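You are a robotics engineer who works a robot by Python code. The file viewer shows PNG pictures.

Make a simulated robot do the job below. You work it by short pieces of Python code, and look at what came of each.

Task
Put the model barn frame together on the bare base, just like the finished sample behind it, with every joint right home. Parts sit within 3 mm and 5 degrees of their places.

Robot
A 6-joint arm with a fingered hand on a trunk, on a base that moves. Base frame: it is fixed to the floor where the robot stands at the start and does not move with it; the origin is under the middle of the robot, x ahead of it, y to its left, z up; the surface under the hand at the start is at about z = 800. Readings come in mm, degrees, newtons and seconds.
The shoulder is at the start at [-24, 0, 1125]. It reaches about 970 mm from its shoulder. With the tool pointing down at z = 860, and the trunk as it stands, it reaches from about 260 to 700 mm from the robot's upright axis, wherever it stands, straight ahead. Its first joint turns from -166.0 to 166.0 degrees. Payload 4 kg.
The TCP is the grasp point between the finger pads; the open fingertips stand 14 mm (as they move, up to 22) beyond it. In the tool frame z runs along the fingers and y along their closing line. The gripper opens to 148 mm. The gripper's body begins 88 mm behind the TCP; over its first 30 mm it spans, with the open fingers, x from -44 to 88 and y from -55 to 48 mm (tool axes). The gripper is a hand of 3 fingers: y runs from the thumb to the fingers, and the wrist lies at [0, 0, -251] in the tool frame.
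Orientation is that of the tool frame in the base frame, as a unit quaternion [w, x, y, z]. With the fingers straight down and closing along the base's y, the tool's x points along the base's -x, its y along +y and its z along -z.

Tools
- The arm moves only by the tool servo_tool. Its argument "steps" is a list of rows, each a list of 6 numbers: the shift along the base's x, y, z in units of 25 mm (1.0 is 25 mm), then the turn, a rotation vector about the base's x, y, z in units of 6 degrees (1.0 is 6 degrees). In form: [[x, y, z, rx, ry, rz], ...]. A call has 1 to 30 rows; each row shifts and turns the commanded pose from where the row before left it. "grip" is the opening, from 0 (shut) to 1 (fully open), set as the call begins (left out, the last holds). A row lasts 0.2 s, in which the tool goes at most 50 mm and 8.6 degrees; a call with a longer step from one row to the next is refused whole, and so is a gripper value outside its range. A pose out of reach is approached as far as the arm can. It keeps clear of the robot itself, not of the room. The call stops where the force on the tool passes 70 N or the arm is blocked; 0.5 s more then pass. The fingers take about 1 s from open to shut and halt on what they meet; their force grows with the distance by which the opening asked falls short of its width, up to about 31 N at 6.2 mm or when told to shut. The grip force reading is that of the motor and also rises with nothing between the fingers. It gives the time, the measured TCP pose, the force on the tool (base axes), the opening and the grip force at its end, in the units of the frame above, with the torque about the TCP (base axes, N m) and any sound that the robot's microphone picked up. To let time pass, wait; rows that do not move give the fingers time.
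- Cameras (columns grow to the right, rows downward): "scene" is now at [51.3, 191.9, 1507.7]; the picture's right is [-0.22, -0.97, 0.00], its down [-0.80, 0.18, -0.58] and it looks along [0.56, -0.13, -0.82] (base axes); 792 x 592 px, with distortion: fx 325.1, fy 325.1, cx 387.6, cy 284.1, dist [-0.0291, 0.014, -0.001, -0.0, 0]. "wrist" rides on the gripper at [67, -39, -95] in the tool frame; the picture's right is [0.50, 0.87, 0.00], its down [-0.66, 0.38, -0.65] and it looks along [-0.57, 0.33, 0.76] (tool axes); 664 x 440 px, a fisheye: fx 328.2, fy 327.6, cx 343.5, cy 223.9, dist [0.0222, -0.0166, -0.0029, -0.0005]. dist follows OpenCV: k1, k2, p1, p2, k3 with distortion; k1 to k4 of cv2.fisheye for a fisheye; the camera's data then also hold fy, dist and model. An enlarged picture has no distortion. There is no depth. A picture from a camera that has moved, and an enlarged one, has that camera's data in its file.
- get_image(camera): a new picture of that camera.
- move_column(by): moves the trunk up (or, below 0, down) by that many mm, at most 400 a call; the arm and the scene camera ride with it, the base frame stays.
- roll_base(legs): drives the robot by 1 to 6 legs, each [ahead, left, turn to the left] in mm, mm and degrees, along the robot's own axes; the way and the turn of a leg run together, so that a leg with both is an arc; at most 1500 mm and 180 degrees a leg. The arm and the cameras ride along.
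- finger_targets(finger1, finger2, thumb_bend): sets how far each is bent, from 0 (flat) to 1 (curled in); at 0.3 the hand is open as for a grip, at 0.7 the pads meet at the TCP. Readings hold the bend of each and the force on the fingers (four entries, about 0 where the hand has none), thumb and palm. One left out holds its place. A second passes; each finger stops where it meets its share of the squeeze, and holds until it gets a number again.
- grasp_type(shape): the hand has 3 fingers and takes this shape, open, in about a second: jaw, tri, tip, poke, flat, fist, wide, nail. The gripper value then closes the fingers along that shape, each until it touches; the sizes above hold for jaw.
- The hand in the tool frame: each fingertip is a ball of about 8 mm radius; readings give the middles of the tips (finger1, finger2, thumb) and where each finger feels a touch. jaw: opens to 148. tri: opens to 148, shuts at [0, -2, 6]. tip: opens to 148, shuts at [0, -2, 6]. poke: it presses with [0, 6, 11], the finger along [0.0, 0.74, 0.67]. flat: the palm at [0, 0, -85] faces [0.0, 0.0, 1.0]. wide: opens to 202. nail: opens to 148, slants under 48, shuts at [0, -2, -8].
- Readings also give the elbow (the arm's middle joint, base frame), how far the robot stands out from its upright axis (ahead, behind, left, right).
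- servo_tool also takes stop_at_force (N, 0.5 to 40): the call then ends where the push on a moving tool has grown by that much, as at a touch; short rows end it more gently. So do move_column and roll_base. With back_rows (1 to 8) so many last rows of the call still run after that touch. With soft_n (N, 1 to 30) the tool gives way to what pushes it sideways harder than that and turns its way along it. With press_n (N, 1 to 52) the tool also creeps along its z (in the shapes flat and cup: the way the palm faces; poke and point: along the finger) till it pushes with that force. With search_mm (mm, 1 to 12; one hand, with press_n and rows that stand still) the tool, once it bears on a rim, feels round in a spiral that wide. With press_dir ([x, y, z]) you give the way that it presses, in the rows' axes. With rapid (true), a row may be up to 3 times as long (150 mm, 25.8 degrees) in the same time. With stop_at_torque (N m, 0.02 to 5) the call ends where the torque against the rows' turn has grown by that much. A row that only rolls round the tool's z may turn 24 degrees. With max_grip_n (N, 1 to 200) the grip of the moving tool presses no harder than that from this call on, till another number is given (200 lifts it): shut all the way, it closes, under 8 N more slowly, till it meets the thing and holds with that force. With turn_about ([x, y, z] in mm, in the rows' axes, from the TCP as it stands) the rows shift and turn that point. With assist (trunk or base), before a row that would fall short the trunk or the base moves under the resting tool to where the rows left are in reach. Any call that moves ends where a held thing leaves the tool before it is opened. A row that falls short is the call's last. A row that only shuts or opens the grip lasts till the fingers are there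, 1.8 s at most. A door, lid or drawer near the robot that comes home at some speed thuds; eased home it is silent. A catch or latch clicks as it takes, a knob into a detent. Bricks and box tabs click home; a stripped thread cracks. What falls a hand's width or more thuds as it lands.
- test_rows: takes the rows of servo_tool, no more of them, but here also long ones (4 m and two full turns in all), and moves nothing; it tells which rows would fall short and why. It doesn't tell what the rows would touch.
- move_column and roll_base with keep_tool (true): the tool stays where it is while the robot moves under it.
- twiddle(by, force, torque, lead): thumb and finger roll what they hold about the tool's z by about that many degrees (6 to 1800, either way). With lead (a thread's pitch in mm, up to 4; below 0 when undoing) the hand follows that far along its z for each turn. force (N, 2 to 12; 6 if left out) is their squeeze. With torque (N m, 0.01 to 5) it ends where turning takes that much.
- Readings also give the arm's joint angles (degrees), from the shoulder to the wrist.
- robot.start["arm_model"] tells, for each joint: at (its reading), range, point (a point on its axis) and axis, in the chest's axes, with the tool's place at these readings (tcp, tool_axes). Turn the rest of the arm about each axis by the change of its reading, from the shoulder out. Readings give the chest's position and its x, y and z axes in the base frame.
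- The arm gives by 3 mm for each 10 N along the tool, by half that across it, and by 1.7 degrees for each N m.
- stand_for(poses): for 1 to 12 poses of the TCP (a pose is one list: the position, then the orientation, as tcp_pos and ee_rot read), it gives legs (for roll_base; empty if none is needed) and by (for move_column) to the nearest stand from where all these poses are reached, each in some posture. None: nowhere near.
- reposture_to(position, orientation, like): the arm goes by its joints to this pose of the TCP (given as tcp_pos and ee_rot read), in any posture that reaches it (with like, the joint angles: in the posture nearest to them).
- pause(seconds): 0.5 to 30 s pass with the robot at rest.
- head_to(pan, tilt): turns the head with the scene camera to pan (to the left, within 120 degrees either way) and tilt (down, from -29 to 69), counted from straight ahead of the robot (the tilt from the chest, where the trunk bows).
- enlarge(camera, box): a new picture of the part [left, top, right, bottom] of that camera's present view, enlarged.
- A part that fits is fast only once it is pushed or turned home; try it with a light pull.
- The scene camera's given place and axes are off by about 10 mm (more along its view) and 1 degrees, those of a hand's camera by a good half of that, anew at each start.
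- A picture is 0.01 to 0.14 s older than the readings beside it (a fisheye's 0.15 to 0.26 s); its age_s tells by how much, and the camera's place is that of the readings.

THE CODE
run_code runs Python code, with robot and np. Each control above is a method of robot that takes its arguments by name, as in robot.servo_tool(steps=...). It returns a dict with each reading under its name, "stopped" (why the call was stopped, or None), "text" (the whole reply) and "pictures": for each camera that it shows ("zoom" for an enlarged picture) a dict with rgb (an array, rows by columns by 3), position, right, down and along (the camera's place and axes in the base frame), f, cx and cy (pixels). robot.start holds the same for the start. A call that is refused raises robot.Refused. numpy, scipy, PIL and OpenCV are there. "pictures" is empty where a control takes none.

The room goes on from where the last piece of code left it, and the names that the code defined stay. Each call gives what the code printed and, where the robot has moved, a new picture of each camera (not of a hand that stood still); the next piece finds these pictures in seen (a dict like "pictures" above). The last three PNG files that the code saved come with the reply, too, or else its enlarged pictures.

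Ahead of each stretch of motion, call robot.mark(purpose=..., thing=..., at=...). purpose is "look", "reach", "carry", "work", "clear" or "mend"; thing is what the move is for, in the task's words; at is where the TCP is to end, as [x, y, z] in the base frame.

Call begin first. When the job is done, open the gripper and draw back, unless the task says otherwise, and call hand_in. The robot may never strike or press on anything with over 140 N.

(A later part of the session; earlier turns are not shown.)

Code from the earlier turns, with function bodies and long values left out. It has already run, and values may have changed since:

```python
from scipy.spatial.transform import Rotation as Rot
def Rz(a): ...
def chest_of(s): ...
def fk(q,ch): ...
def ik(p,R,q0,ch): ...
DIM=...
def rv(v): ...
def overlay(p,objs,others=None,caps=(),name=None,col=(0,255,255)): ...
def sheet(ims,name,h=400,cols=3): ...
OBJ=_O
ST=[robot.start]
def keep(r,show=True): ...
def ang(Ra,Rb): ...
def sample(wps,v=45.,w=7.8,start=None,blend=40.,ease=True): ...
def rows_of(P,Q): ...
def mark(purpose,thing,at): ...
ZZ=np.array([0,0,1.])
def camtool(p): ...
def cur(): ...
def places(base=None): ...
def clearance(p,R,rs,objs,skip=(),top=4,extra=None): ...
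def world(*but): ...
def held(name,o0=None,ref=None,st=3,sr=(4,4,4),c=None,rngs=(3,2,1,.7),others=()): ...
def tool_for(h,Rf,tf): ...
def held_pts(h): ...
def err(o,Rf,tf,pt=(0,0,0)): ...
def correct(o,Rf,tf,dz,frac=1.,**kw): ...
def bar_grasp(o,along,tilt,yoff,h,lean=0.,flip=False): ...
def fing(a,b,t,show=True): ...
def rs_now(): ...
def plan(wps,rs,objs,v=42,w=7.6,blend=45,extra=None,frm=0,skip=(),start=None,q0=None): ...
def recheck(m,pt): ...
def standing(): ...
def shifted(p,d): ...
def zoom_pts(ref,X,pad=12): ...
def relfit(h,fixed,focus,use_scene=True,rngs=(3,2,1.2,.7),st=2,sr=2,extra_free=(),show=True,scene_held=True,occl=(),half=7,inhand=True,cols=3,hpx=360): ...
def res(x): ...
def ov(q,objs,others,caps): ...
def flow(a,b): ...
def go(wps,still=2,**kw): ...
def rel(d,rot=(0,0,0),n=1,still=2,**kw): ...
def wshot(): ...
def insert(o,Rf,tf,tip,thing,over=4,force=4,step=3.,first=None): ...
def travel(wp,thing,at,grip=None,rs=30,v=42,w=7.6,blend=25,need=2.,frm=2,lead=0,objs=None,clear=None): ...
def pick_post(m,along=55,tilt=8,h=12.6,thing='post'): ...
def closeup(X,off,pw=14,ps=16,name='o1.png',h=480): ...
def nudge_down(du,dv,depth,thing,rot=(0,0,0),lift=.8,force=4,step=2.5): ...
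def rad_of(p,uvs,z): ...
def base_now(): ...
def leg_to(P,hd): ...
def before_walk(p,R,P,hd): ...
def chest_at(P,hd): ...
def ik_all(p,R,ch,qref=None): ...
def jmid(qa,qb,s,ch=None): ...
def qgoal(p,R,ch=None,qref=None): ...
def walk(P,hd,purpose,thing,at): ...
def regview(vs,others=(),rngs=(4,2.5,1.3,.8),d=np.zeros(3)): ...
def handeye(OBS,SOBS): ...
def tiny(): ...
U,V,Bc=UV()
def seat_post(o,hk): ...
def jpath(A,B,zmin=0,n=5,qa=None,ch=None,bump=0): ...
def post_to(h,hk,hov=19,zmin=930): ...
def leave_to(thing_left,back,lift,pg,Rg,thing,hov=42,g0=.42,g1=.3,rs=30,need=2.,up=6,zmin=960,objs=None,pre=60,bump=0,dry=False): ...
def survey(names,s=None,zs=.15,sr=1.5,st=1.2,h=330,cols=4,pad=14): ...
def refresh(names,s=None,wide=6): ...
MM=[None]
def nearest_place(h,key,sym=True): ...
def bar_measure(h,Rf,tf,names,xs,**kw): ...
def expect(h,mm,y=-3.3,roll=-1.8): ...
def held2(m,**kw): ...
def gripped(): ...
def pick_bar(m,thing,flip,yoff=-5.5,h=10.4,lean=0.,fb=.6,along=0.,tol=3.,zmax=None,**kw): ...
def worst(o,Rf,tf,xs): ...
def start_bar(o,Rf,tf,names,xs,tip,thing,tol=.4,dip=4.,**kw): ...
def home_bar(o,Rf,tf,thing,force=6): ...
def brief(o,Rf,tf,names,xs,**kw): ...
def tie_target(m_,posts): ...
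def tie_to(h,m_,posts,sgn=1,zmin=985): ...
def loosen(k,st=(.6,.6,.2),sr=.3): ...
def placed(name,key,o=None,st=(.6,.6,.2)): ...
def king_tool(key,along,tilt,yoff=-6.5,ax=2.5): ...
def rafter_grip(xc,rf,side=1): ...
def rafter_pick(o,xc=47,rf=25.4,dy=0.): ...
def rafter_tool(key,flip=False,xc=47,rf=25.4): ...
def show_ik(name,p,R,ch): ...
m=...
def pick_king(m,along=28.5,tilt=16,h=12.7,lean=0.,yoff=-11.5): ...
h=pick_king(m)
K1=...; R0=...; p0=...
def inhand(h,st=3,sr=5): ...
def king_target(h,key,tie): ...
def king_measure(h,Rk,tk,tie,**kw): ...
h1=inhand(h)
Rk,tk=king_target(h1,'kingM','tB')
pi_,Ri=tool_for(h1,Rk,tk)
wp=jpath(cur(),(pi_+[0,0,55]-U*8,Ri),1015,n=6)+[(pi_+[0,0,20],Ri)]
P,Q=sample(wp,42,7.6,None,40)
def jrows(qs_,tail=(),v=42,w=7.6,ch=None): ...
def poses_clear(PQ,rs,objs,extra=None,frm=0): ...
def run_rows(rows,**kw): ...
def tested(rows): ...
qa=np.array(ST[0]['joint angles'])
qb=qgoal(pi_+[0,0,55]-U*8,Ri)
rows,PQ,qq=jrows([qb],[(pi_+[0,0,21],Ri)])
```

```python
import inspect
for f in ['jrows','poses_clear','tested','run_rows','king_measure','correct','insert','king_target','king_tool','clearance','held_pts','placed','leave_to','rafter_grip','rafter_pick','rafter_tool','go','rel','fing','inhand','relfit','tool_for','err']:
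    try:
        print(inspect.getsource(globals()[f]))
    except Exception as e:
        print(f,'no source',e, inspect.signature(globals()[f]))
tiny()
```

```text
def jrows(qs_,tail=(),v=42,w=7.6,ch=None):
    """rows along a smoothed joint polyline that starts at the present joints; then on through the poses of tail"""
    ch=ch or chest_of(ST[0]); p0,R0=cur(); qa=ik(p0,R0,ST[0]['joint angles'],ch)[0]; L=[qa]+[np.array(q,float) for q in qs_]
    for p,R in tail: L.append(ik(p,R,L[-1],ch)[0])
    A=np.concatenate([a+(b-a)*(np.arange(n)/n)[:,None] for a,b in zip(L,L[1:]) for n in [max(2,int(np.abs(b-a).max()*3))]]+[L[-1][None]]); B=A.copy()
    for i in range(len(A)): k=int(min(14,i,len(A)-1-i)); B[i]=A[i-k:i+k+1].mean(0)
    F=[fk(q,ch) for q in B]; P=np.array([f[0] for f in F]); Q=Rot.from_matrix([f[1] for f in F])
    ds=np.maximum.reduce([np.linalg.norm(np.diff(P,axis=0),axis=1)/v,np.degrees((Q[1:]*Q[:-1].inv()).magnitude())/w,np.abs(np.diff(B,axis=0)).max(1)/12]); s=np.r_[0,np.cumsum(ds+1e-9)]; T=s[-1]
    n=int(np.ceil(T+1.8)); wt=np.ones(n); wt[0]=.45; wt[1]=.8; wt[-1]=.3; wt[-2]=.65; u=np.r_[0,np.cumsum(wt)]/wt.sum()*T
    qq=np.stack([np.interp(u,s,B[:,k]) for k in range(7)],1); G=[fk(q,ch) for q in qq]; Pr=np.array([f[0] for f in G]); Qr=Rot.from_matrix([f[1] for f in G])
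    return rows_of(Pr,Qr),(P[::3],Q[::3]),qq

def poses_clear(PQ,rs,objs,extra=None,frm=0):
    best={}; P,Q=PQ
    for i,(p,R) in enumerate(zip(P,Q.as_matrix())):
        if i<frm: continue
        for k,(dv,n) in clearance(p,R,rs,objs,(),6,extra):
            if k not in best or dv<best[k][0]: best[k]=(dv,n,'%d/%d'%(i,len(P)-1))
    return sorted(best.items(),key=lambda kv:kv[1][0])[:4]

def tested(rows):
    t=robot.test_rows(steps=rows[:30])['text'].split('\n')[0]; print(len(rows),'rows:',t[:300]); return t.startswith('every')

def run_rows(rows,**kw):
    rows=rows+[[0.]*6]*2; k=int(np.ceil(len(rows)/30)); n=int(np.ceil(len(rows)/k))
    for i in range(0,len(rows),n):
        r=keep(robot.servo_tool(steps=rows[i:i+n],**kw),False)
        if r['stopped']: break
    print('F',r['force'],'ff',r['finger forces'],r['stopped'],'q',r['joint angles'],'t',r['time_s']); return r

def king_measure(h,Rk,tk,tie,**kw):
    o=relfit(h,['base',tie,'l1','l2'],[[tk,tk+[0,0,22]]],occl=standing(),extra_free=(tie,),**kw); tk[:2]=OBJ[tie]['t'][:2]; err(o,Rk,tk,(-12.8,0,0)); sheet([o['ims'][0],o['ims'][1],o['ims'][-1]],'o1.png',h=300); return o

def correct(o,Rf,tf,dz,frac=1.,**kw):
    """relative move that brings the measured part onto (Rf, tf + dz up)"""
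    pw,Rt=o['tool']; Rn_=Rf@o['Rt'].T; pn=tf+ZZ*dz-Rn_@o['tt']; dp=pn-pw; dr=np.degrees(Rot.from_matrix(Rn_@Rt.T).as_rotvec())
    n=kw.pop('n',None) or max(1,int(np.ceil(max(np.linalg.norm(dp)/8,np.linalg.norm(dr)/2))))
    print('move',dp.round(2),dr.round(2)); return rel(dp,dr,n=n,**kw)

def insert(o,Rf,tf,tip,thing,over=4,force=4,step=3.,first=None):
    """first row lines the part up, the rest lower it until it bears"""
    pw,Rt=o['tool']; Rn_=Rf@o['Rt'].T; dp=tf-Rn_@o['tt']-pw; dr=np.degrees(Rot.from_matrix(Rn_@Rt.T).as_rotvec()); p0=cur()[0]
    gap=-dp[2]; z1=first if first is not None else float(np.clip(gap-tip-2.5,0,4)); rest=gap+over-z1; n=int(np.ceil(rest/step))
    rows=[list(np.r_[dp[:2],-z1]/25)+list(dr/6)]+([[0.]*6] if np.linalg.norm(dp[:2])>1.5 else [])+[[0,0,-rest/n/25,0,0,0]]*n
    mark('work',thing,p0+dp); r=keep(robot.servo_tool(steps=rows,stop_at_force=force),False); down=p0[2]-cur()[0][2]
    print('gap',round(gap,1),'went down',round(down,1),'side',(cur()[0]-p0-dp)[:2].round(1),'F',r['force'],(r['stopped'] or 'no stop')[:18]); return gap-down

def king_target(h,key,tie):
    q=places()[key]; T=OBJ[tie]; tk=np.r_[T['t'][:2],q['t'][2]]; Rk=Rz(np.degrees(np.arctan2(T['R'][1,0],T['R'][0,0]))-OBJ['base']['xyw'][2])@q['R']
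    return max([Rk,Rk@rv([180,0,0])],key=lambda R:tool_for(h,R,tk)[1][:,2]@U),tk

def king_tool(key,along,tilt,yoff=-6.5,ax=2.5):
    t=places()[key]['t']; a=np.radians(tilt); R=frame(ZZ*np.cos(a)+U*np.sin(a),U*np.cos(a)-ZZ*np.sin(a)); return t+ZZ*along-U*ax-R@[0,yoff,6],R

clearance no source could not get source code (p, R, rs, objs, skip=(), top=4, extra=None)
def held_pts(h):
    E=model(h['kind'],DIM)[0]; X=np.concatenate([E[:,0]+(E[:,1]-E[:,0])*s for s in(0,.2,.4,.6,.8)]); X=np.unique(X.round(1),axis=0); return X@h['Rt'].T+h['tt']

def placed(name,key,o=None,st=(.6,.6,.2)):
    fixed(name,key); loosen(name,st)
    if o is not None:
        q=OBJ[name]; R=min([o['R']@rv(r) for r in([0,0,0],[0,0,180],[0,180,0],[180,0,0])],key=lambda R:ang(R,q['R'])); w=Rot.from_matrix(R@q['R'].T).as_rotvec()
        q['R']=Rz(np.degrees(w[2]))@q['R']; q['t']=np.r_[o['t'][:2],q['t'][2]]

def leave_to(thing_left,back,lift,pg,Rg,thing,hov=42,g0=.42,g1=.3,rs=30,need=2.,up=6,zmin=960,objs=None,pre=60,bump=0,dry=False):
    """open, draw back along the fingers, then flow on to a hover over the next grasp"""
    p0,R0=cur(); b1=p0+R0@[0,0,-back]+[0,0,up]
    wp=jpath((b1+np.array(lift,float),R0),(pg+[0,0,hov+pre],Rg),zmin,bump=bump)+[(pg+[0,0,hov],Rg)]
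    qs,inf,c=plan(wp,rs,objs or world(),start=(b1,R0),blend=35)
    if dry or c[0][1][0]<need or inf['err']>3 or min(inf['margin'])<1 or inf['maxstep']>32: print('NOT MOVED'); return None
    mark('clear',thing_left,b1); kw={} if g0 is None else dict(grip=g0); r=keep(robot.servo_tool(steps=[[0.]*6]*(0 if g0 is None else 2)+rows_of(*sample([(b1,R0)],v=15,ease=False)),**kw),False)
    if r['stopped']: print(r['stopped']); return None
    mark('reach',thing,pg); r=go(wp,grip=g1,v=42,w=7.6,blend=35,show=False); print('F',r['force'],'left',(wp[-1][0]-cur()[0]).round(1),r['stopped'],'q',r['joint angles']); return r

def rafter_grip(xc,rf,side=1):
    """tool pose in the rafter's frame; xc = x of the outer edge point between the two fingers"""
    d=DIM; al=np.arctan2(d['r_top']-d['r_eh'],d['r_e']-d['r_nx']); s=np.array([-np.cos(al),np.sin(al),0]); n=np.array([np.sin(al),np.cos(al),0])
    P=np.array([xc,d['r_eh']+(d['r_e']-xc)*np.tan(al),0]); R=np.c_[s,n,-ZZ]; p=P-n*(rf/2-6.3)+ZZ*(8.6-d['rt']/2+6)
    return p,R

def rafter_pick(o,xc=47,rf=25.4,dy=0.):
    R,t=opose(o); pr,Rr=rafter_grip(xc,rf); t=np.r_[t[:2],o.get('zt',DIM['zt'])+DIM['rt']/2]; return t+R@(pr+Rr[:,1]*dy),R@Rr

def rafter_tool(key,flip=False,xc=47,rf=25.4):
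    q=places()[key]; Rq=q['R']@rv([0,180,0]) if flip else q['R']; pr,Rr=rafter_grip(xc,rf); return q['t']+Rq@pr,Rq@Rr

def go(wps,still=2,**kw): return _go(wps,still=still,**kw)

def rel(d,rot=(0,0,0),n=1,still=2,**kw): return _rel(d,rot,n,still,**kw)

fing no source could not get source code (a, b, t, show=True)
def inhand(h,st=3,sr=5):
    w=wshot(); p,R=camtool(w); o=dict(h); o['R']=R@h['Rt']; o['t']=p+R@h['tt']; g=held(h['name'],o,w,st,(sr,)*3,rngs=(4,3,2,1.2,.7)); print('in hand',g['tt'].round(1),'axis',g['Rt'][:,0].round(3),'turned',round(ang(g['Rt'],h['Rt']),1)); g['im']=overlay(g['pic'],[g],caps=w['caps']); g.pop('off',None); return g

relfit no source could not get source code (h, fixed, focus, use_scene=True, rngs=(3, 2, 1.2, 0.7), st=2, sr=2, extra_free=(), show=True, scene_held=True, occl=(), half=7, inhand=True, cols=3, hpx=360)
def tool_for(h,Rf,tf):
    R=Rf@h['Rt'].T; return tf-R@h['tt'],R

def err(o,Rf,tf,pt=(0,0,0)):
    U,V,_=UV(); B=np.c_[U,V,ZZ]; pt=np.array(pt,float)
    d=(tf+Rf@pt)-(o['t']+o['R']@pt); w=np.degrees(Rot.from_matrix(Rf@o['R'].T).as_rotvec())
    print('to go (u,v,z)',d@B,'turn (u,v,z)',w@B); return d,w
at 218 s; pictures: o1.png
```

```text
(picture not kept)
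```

```python
p0,R0=cur(); ch=chest_of(ST[0]); qa=ik(p0,R0,ST[0]['joint angles'],ch)[0]
print(qa.round(1),np.array(qb).round(1)); B2=np.c_[U,V,ZZ]
print('now',p0@B2,'goal',pi_@B2)
res=[]
for f in (.35,.5):
  for dq1 in (-10,-16,-22):
    for dq3 in (0,-8):
        qm=qa+(np.array(qb)-qa)*f; qm[1]+=dq1; qm[3]+=dq3
        rows,PQ,qq=jrows([qm,qb],[(pi_+[0,0,21],Ri)])
        c=poses_clear(PQ,rs_now(),world('k3'),held_pts(h1))
        print(f,dq1,dq3,len(rows),'z',PQ[0][:,2].min().round(),PQ[0][:,2].max().round(),c[:3])
tiny()
```

```text
[ 41.   16.5   0.  130.8  35.7  37.  133.6] [-35.8  25.    0.  142.5  61.9 -75.9  84.3]
now [ 370.89 -440.36  926.73] goal [ 394.54 -146.6   967.45]
0.35 -10 0 19 z 926.0 1015.0 [('pC', (-3.2, 'held', '62/119')), ('l1', (4.7, 'held', '66/119')), ('tB', (8.2, 'held', '119/119'))]
0.35 -10 -8 19 z 927.0 1016.0 [('tB', (8.2, 'held', '119/119')), ('l2', (25.6, 'f2m', '119/119')), ('l1', (27.7, 'held', '81/119'))]
0.35 -16 0 19 z 927.0 1017.0 [('tB', (8.2, 'held', '119/119')), ('l2', (25.6, 'f2m', '119/119')), ('pE', (28.9, 'f2m', '119/119'))]
0.35 -16 -8 19 z 927.0 1069.0 [('tB', (8.2, 'held', '119/119')), ('l2', (25.6, 'f2m', '119/119')), ('pE', (28.9, 'f2m', '119/119'))]
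0.35 -22 0 19 z 927.0 1064.0 [('tB', (8.2, 'held', '119/119')), ('l2', (25.6, 'f2m', '119/119')), ('pE', (28.9, 'f2m', '119/119'))]
0.35 -22 -8 20 z 927.0 1123.0 [('tB', (8.2, 'held', '119/119')), ('l2', (25.6, 'f2m', '119/119')), ('pE', (28.9, 'f2m', '119/119'))]
0.5 -10 0 19 z 923.0 1016.0 [('tB', (8.2, 'held', '119/119')), ('pC', (12.2, 'held', '64/119')), ('l1', (13.8, 'held', '47/119'))]
0.5 -10 -8 19 z 926.0 1027.0 [('tB', (8.2, 'held', '119/119')), ('l2', (25.6, 'f2m', '119/119')), ('pE', (28.9, 'f2m', '119/119'))]
0.5 -16 0 19 z 927.0 1028.0 [('tB', (8.2, 'held', '119/119')), ('l2', (25.6, 'f2m', '119/119')), ('pE', (28.9, 'f2m', '119/119'))]
0.5 -16 -8 19 z 927.0 1082.0 [('tB', (8.2, 'held', '119/119')), ('l2', (25.6, 'f2m', '119/119')), ('pE', (28.9, 'f2m', '119/119'))]
0.5 -22 0 19 z 927.0 1078.0 [('tB', (8.2, 'held', '119/119')), ('l2', (25.6, 'f2m', '119/119')), ('pE', (28.9, 'f2m', '119/119'))]
0.5 -22 -8 20 z 927.0 1137.0 [('tB', (8.2, 'held', '119/119')), ('l2', (25.6, 'f2m', '119/119')), ('pE', (28.9, 'f2m', '119/119'))]
at 218 s; pictures: o1.png
```

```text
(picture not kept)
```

```python
qm=qa+(np.array(qb)-qa)*.35; qm[1]+=-16; qm[3]+=-2
rows,PQ,qq=jrows([qm,qb],[(pi_+[0,0,21],Ri)])
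c=poses_clear(PQ,rs_now(),world('k3'),held_pts(h1)); print(c); print(qq.round(0))
if tested(rows) and c[0][1][0]>5:
    mark('carry','king post',pi_)
    r=run_rows(rows)
    print((pi_+[0,0,21]-cur()[0]).round(1),ang(cur()[1],Ri))
    o=king_measure(h1,Rk,tk,'tB')
```

```text
[('tB', (8.2, 'held', '119/119')), ('l2', (25.6, 'f2m', '119/119')), ('pE', (28.9, 'f2m', '119/119')), ('l1', (35.8, 'held', '84/119'))]
[[ 41.  16.   0. 131.  36.  37. 134.]
 [ 39.  16.   0. 131.  36.  35. 133.]
 [ 37.  14.   0. 131.  37.  31. 131.]
 [ 33.  13.   0. 131.  38.  25. 128.]
 [ 29.  11.   0. 132.  40.  20. 126.]
 [ 26.   9.   0. 132.  41.  14. 124.]
 [ 22.   7.   0. 132.  42.   9. 121.]
 [ 18.   5.   0. 133.  44.   3. 119.]
 [ 13.   4.   0. 133.  45.  -4. 116.]
 [  7.   6.   0. 134.  47. -13. 112.]
 [  1.   9.   0. 135.  49. -21. 108.]
 [ -4.  11.   0. 136.  51. -30. 105.]
 [-10.  14.   0. 137.  53. -37. 101.]
 [-15.  16.   0. 138.  55. -45.  98.]
 [-20.  18.   0. 139.  56. -52.  95.]
 [-25.  20.   0. 140.  58. -59.  91.]
 [-29.  22.   0. 141.  60. -66.  89.]
 [-34.  24.   0. 142.  61. -73.  86.]
 [-35.  29.   0. 141.  60. -77.  87.]
 [-34.  32.   0. 141.  59. -78.  89.]]
19 rows: every row is in reach
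F [-0.6, -0.6, -0.5] ff [4.6, 6.1, 0.0, 0.1, 10.6, 0.0] None q [-34.6, 31.5, 0.0, 140.5, 59.9, -77.7, 88.3] t 222.6
[ 1.7 -2.3 -2. ] 0.1584418588543311
res [(95, 0.1), (66, 0.1), (50, 0.08), (205, 0.2), (38, 0.17), (86, 0.38), (102, 0.25), (43, 0.09), (71, 0.14)] off [-1.  -1.5 -1.9] in hand [-26.1  -8.4  16.2] moved [-0.2 -0.2  0.2] 0.8
to go (u,v,z) [  2.59  -1.85 -20.8 ] turn (u,v,z) [-0.24 -0.54 -0.34]
at 223 s; pictures: scene, wrist, o1.png
```

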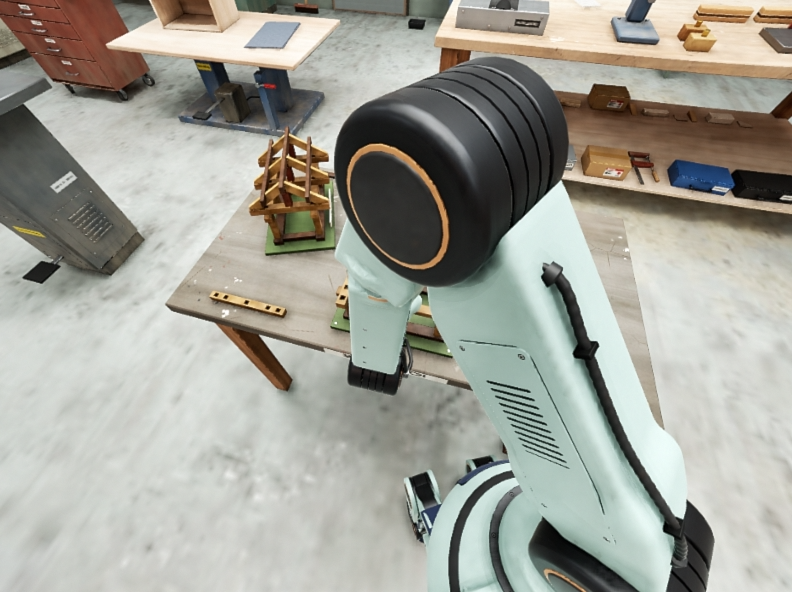

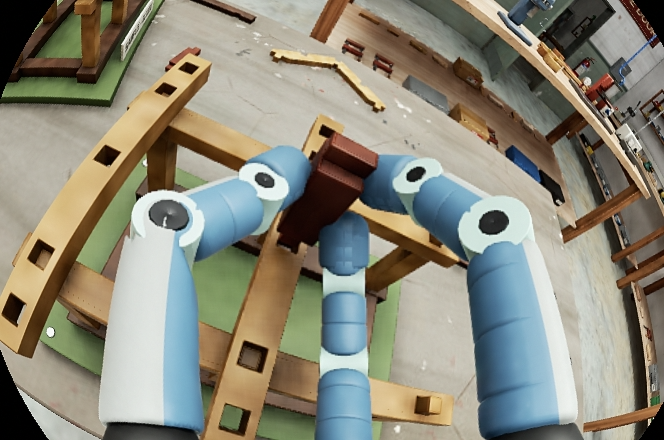

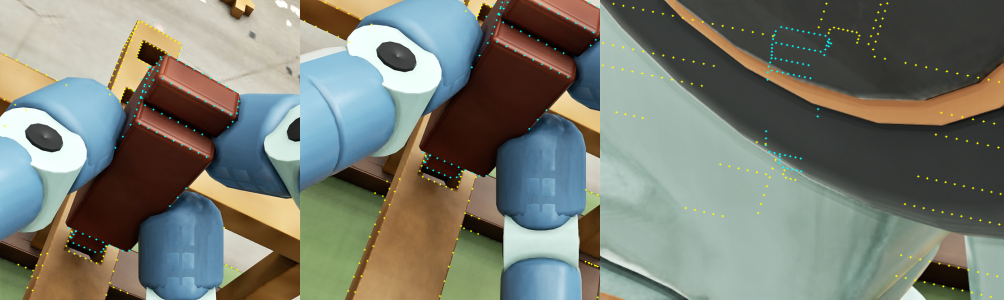

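```python
o=king_measure(h1,Rk,tk,'tB',use_scene=False)
print(OBJ['tB']['t']@B2, tk@B2)
sheet([closeup(tk+[0,0,6],o.get('off'))] if False else o['ims'][:2],'o1.png',h=500)
```

```text
res [(95, 0.07), (69, 0.06), (51, 0.09), (86, 0.39), (104, 0.26), (42, 0.09), (71, 0.13)] off [-0.9 -1.6 -1.8] in hand [-26.5  -8.3  16.7] moved [-0.6 -0.1  0.7] 1.2
to go (u,v,z) [  2.35  -1.73 -20.36] turn (u,v,z) [-0.43 -0.84 -0.43]
[ 403.18 -137.13  930.22] [ 403.18 -137.13  938.62]
at 223 s; pictures: o1.png
```

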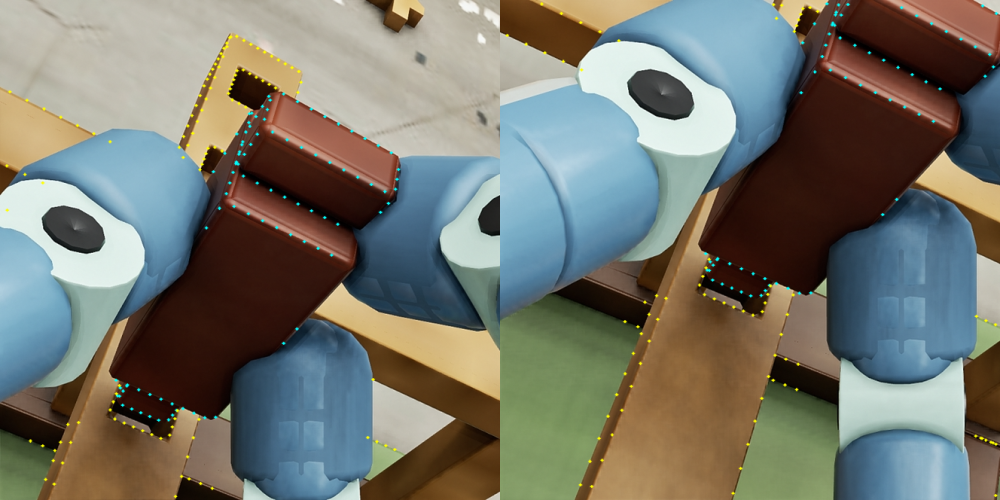

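```python
mark('carry','king post',pi_)
r=correct(o,Rk,tk,14.6)
h1.update(Rt=o['Rt'],tt=o['tt'])
o=king_measure(h1,Rk,tk,'tB',use_scene=False)
sheet(o['ims'][:2],'o1.png',h=500)
```

```text
move [ 1.97 -0.81 -5.82] [-0.17 -0.93 -0.43]
t 223.3 tcp [418.7, -26.7, 983.9] F [-0.6, -0.3, 0.5] T [0.01, -0.04, -0.01] w 16.6 ff 10.9 q [-34.4, 33.5, 0.0, 139.9, 60.0, -79.5, 89.2] 
res [(95, 0.09), (82, 0.08), (46, 0.1), (92, 0.49), (102, 0.26), (45, 0.25), (77, 0.18)] off [-1.1 -1.  -1.4] in hand [-25.7  -8.4  15.7] moved [ 0.8 -0.2 -0.9] 1.4
to go (u,v,z) [  0.24  -0.23 -15.41] turn (u,v,z) [0.33 0.73 1.09]
at 223 s; pictures: scene, wrist, o1.png
```

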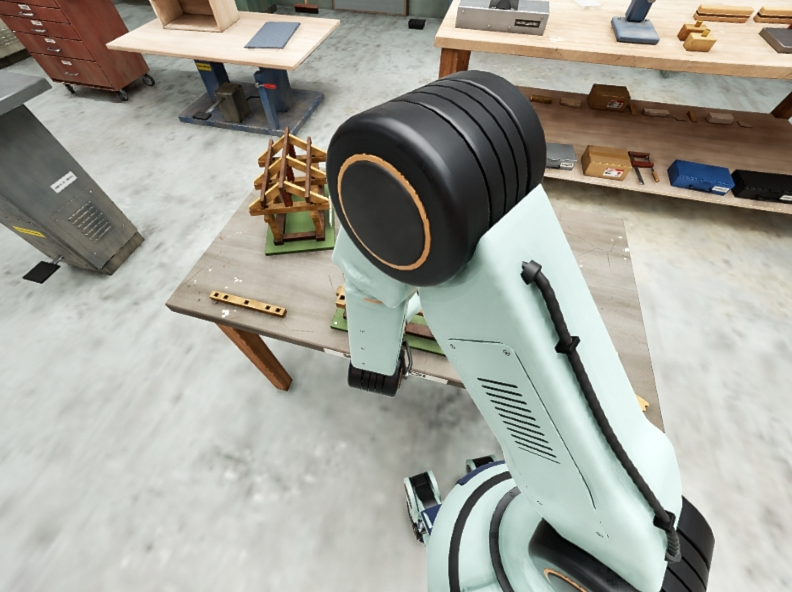

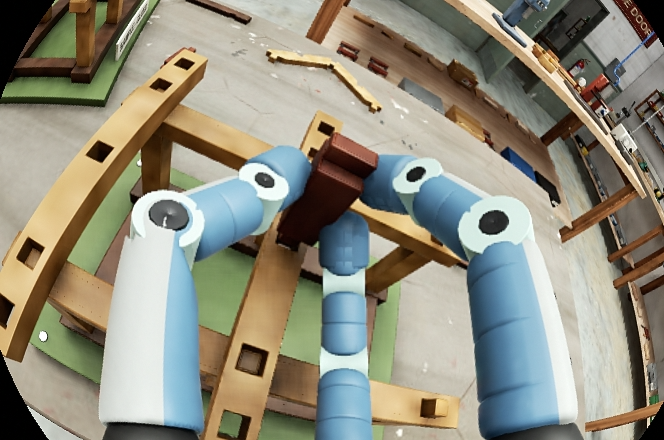

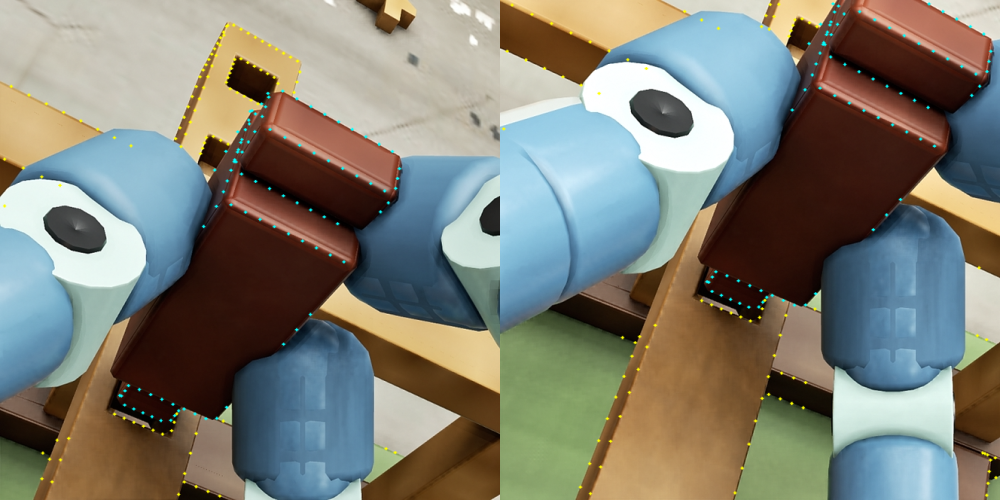

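```python
from PIL import Image
z=robot.enlarge(camera='wrist',box=[255,195,335,275])['pictures']['zoom']
im=z['rgb'].astype(float); im=(255*(im/255)**.6).astype(np.uint8)
Image.fromarray(im).save('o1.png'); print(im.shape)
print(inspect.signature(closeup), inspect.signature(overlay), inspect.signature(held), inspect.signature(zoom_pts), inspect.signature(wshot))
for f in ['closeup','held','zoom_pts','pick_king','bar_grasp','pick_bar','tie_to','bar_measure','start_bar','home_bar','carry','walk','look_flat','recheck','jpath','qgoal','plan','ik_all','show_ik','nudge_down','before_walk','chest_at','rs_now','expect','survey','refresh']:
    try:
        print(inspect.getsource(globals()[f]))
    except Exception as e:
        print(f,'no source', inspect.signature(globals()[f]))
```

```text
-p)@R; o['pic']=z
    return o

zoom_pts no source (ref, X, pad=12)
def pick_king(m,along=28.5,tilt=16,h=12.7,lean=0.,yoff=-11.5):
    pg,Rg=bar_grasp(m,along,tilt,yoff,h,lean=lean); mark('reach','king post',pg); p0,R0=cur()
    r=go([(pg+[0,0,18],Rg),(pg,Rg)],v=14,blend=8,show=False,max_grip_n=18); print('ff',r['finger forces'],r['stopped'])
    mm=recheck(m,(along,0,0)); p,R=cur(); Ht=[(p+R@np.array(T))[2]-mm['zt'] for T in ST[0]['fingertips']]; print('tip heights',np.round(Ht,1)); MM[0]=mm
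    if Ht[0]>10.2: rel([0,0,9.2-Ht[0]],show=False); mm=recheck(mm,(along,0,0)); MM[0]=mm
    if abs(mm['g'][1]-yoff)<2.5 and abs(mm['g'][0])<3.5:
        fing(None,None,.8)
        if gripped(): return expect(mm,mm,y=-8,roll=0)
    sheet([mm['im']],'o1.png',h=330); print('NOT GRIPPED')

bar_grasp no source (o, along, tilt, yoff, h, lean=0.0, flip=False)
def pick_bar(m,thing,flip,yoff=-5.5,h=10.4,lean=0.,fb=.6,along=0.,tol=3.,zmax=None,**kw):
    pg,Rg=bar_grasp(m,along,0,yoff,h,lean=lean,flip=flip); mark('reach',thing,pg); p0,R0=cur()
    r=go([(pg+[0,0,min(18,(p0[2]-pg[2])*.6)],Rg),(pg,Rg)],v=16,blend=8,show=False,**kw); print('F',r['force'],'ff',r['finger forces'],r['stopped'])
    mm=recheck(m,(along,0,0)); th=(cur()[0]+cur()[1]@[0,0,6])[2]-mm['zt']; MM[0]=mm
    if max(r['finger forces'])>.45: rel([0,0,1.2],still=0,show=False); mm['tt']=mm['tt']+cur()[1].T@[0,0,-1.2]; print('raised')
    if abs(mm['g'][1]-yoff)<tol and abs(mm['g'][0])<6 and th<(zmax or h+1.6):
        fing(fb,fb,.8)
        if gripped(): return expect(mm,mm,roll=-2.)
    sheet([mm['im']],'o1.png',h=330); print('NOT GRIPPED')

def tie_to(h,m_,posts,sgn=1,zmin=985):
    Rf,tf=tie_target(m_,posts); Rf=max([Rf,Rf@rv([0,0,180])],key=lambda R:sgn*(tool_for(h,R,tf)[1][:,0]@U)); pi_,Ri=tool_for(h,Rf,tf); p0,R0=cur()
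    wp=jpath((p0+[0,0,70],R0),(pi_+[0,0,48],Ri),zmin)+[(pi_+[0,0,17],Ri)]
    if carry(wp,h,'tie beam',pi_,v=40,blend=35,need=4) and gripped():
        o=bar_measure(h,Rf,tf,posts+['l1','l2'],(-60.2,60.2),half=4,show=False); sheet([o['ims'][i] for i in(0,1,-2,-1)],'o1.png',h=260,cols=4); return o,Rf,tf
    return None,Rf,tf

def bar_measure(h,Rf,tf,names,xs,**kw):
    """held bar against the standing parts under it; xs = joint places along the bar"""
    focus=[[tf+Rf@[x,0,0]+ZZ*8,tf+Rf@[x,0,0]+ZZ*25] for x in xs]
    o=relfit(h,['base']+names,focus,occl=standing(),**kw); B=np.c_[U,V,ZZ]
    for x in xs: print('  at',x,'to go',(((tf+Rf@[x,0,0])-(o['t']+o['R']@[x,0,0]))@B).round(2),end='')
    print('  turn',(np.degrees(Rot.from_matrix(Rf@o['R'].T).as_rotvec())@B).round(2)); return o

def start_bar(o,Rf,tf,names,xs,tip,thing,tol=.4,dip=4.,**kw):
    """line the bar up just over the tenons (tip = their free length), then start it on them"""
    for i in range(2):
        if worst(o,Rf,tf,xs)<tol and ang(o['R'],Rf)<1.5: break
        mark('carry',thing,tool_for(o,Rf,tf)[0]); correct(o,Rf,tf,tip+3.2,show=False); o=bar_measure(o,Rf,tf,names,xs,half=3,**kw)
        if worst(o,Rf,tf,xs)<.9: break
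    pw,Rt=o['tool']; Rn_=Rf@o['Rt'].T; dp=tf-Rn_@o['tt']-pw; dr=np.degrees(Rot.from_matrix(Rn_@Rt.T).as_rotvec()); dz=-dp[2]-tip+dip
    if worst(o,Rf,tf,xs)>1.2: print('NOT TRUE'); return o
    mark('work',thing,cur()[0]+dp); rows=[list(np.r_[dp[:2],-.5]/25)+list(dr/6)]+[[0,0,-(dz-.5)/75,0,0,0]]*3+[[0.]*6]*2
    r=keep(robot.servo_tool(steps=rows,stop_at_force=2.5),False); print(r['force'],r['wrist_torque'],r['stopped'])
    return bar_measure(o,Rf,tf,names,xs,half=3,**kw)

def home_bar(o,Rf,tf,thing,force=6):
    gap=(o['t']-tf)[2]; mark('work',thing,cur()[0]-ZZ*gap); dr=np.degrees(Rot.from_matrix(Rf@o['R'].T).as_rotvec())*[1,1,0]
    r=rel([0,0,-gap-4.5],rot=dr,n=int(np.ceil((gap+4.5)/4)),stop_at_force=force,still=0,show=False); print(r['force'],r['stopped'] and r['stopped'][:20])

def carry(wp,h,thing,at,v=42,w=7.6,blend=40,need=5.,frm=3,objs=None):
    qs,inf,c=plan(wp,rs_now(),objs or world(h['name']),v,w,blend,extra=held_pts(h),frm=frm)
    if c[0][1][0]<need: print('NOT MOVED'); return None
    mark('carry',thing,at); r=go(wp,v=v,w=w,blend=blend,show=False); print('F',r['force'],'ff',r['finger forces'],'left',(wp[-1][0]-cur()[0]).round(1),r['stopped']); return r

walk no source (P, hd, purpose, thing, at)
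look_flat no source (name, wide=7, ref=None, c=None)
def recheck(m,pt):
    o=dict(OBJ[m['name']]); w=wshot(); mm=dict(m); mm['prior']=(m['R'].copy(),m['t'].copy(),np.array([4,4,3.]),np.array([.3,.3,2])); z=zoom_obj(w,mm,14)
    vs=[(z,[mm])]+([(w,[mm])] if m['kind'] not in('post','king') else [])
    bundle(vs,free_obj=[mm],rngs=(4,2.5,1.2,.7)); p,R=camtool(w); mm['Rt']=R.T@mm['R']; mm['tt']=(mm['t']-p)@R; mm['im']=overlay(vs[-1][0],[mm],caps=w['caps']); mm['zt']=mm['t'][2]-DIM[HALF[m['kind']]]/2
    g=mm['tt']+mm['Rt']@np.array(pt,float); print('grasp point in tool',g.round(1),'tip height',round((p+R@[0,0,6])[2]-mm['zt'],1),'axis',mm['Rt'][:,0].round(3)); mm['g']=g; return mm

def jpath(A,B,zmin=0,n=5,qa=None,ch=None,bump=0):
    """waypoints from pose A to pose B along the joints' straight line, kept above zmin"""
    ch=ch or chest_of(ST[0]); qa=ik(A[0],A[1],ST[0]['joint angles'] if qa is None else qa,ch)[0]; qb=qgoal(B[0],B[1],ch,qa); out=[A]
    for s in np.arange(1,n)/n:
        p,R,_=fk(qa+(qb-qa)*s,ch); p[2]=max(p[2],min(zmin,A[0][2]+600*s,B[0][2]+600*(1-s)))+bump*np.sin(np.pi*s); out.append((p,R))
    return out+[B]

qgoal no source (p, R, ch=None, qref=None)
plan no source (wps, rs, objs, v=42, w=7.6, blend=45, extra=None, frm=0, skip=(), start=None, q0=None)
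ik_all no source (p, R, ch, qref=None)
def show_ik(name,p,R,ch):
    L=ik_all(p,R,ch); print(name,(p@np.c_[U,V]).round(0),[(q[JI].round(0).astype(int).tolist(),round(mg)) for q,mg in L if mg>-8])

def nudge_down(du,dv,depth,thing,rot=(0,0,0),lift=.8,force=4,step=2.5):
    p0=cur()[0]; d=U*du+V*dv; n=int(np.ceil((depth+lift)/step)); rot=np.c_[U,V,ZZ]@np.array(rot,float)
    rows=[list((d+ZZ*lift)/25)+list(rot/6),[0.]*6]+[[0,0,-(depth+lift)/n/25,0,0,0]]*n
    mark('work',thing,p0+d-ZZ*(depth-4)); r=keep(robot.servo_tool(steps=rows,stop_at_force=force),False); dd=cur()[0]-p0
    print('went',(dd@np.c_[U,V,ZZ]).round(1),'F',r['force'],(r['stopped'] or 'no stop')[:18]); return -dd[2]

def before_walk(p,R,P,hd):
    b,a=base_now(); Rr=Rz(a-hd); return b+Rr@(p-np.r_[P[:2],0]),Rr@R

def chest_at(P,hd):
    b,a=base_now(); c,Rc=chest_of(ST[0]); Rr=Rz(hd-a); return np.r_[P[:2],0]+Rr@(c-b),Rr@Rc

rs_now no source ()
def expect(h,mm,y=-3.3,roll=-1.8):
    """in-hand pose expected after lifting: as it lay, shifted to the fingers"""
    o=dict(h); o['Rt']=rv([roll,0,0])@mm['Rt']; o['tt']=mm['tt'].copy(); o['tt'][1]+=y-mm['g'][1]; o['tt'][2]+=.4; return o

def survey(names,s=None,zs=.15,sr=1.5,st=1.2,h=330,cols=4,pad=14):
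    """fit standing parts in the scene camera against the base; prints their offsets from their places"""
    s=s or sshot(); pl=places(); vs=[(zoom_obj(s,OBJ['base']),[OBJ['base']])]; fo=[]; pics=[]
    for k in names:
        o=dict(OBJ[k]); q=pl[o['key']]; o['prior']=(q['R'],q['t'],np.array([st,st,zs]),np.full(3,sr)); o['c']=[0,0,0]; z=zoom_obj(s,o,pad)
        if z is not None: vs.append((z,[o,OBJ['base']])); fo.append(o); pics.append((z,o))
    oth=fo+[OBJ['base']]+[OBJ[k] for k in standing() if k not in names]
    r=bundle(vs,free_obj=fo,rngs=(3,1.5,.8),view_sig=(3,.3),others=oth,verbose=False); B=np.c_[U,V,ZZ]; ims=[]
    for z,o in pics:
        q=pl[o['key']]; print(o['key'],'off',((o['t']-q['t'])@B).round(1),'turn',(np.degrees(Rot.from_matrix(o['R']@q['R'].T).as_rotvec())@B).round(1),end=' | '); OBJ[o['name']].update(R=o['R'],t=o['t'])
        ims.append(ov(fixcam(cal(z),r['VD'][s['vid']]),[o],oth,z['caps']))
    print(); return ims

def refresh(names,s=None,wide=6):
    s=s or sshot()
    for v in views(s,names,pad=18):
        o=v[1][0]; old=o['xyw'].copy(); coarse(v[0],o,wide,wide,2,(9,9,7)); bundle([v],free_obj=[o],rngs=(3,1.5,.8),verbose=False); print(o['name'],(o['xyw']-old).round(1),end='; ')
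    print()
at 223 s; pictures: o1.png
```

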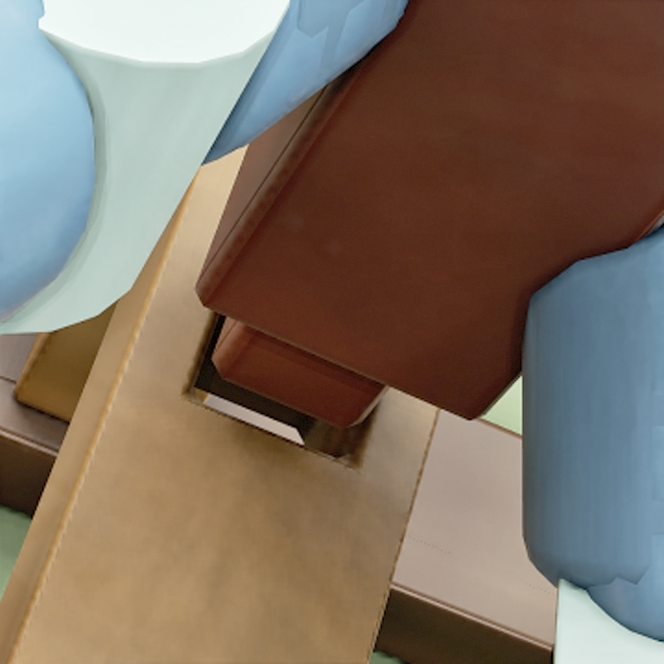

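```python
left=insert(o,Rk,tk,12.8,'king post',first=.5)
robot.pause(seconds=.5) if False else None
r=keep(robot.servo_tool(steps=[[0.]*6]*2),False); print(r['force'],r['finger forces'])
h1.update(Rt=o['Rt'],tt=o['tt'])
o=king_measure(h1,Rk,tk,'tB',use_scene=False)
z=robot.enlarge(camera='wrist',box=[255,195,335,275])['pictures']['zoom']
im=(255*(z['rgb']/255.)**.6).astype(np.uint8)
sheet([o['ims'][0],im],'o1.png',h=500)
```

```text
gap 15.4 went down 1.3 side [0.3 0.5] F [-0.1, 0.2, 0.2] stopped in row 4: 
[0.0, -0.7, 0.3] [3.4, 5.2, 0.0, 0.0, 8.4, 0.0]
res [(92, 0.17), (81, 0.15), (40, 0.11), (132, 0.49), (98, 0.27), (48, 0.21), (75, 0.16)] off [-1.1 -2.4 -2.7] in hand [-24.4  -9.4  14.6] moved [ 1.3 -1.  -1.2] 2.0
to go (u,v,z) [  1.01   0.41 -14.43] turn (u,v,z) [ 1.46 -0.36  1.45]
at 225 s; pictures: scene, wrist, o1.png
```

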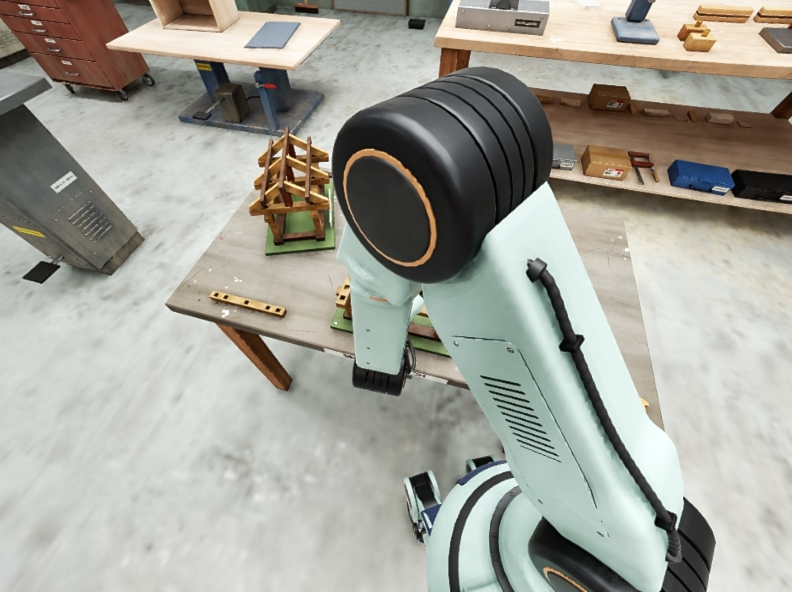

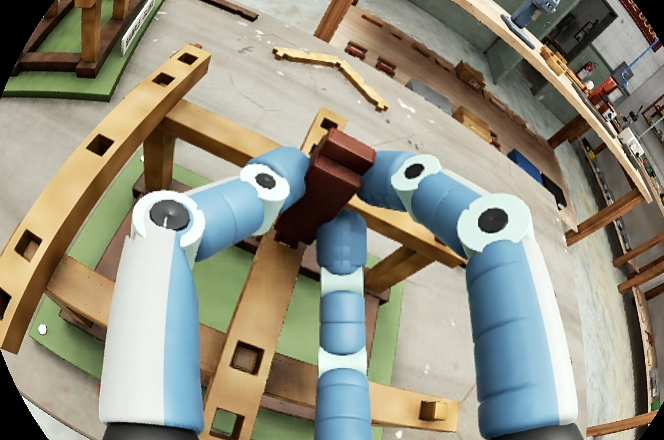

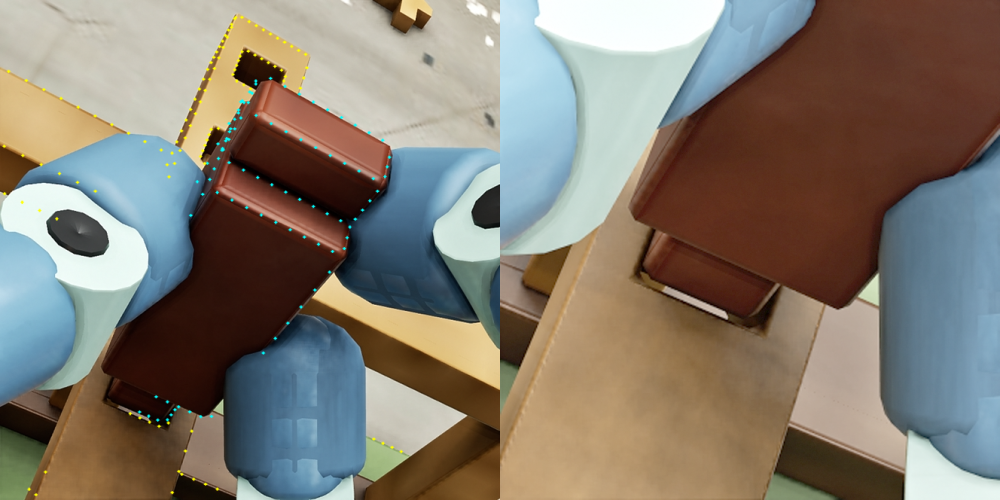

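```python
print({k:round(v,2) for k,v in DIM.items() if k.startswith('k') or k.startswith('t') or k.startswith('r')})
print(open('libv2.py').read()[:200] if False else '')
import re,glob
src=''.join(open(f).read() for f in ['libv.py','libv2.py','libm.py','libc.py','libp.py','libq.py'])
def showdef(n):
    m=list(re.finditer(r'^def %s\(.*?(?=^def |^[A-Za-z_]\w*\s*=|\Z)'%n,src,re.S|re.M))
    print(m[-1].group(0) if m else n+' none')
for n in ['closeup','relfit','bundle','model','zoom_pts','wshot','cal','fixcam','proj','overlay','ov','held','clearance','camtool']: showdef(n)
tiny()
```

```text
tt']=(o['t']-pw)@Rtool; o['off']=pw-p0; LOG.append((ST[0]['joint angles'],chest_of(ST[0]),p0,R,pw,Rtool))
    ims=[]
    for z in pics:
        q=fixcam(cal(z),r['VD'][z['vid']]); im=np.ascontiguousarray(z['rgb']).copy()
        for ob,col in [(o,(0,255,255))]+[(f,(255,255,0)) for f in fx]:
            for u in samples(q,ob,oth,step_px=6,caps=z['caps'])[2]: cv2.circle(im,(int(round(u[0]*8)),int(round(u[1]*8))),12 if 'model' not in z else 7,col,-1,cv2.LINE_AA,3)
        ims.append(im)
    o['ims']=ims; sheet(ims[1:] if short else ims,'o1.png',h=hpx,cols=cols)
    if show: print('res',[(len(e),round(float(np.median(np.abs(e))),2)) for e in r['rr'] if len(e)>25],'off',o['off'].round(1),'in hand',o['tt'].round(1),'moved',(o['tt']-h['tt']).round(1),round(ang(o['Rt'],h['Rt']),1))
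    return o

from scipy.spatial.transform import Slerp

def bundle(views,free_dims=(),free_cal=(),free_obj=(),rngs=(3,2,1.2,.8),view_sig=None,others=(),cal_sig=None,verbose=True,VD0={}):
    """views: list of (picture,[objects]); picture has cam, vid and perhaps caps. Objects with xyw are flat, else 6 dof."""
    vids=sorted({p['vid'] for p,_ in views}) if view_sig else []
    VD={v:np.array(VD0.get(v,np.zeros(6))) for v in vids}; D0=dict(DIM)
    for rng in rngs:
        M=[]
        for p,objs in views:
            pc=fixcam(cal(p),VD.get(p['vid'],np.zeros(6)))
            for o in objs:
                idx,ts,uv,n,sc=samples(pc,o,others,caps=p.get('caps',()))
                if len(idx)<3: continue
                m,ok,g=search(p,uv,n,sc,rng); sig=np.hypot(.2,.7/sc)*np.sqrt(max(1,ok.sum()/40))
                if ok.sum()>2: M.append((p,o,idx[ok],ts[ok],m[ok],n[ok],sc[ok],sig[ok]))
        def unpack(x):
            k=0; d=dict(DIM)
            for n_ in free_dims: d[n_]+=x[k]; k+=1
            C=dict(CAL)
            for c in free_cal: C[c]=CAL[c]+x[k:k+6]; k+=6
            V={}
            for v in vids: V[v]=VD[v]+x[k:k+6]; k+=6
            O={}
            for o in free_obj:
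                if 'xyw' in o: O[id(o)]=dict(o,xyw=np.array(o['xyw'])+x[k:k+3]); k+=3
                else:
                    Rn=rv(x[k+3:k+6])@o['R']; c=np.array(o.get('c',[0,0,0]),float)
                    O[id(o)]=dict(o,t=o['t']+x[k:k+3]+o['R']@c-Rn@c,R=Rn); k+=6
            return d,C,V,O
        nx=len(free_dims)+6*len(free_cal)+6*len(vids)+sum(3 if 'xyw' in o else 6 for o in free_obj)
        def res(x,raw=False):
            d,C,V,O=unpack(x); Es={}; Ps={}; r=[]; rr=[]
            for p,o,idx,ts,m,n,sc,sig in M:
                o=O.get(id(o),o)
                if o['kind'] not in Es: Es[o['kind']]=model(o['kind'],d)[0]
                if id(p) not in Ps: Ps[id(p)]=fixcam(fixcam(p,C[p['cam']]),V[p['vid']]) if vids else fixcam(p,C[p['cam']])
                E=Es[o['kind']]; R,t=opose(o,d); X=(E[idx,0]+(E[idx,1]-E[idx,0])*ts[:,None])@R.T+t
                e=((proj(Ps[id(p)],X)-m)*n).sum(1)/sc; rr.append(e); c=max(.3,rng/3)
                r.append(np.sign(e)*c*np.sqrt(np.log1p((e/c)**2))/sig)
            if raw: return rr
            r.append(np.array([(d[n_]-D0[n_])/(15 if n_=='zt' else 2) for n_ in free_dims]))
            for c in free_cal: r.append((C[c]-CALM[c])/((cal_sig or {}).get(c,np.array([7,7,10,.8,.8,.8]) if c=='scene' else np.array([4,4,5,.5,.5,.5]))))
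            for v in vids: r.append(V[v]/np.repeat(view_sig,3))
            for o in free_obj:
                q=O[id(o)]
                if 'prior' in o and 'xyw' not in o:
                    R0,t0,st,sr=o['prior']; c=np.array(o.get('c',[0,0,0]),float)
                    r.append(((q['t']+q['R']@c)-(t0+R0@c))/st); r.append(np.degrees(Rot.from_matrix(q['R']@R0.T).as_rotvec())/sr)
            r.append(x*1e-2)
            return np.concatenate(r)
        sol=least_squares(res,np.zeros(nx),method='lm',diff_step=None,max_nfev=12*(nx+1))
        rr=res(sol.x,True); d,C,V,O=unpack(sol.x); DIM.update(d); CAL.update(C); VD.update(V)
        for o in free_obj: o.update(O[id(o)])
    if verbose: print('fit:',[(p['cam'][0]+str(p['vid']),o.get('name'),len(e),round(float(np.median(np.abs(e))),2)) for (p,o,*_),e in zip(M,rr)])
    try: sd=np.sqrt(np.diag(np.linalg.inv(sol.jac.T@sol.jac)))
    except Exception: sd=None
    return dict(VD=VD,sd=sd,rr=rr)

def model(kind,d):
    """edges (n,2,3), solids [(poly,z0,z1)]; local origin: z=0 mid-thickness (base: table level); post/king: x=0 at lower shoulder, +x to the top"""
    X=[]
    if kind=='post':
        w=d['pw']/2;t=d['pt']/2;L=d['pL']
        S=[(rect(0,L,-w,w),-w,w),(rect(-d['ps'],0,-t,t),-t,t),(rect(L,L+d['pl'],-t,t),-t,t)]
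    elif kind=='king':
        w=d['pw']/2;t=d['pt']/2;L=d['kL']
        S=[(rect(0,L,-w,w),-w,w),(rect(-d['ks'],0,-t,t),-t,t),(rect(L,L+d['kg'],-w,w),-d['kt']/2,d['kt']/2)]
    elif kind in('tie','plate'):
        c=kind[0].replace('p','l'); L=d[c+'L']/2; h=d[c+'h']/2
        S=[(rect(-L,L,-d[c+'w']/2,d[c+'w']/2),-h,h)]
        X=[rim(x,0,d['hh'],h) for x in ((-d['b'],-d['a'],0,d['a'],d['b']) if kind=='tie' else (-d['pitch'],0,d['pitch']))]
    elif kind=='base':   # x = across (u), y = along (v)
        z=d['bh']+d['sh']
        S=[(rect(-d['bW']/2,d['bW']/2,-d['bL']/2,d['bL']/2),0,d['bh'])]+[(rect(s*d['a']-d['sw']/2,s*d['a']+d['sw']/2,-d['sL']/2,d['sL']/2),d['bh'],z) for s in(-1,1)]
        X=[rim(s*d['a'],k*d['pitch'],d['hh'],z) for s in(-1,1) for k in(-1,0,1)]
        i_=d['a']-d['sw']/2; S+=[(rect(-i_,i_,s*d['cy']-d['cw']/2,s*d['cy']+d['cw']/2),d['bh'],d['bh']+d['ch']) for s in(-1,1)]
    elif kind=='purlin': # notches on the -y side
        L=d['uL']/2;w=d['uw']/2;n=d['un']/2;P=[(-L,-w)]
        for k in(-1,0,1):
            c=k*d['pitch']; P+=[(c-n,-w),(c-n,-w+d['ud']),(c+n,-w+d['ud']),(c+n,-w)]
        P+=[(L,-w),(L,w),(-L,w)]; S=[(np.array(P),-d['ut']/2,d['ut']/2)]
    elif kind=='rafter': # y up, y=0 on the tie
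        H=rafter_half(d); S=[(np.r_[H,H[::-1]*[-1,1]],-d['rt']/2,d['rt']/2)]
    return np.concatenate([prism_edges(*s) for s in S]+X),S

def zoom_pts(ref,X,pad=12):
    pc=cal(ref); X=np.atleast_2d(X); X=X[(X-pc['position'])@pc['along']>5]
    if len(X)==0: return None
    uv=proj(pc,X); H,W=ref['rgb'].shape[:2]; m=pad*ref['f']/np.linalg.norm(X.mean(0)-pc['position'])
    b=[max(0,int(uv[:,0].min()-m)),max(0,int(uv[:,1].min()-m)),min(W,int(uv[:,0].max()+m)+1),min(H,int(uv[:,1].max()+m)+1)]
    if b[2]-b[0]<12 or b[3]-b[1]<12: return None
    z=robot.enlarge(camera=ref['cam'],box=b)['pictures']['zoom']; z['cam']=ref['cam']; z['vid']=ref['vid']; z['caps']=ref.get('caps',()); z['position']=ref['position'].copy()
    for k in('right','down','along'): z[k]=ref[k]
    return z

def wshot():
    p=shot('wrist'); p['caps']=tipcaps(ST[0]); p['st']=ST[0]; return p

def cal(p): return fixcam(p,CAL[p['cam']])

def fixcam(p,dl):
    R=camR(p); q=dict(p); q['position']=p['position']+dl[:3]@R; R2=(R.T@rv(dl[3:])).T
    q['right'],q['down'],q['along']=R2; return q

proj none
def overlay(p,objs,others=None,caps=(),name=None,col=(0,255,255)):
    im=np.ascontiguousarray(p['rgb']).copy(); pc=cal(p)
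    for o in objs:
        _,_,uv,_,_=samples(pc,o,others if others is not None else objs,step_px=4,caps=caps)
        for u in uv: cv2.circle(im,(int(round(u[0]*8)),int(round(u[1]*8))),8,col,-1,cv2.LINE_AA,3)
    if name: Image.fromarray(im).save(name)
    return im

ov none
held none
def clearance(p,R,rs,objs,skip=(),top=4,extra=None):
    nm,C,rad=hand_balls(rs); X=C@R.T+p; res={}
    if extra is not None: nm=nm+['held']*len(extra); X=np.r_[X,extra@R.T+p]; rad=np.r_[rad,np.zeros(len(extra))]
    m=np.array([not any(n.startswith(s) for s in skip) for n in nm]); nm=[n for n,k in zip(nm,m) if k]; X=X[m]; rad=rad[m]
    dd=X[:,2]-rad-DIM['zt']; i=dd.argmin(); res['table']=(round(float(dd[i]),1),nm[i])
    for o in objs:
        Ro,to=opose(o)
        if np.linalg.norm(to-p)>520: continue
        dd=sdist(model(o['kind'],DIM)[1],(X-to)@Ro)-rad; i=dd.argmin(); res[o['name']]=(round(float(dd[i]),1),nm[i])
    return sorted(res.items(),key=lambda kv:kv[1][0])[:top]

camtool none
at 225 s; pictures: o1.png
```

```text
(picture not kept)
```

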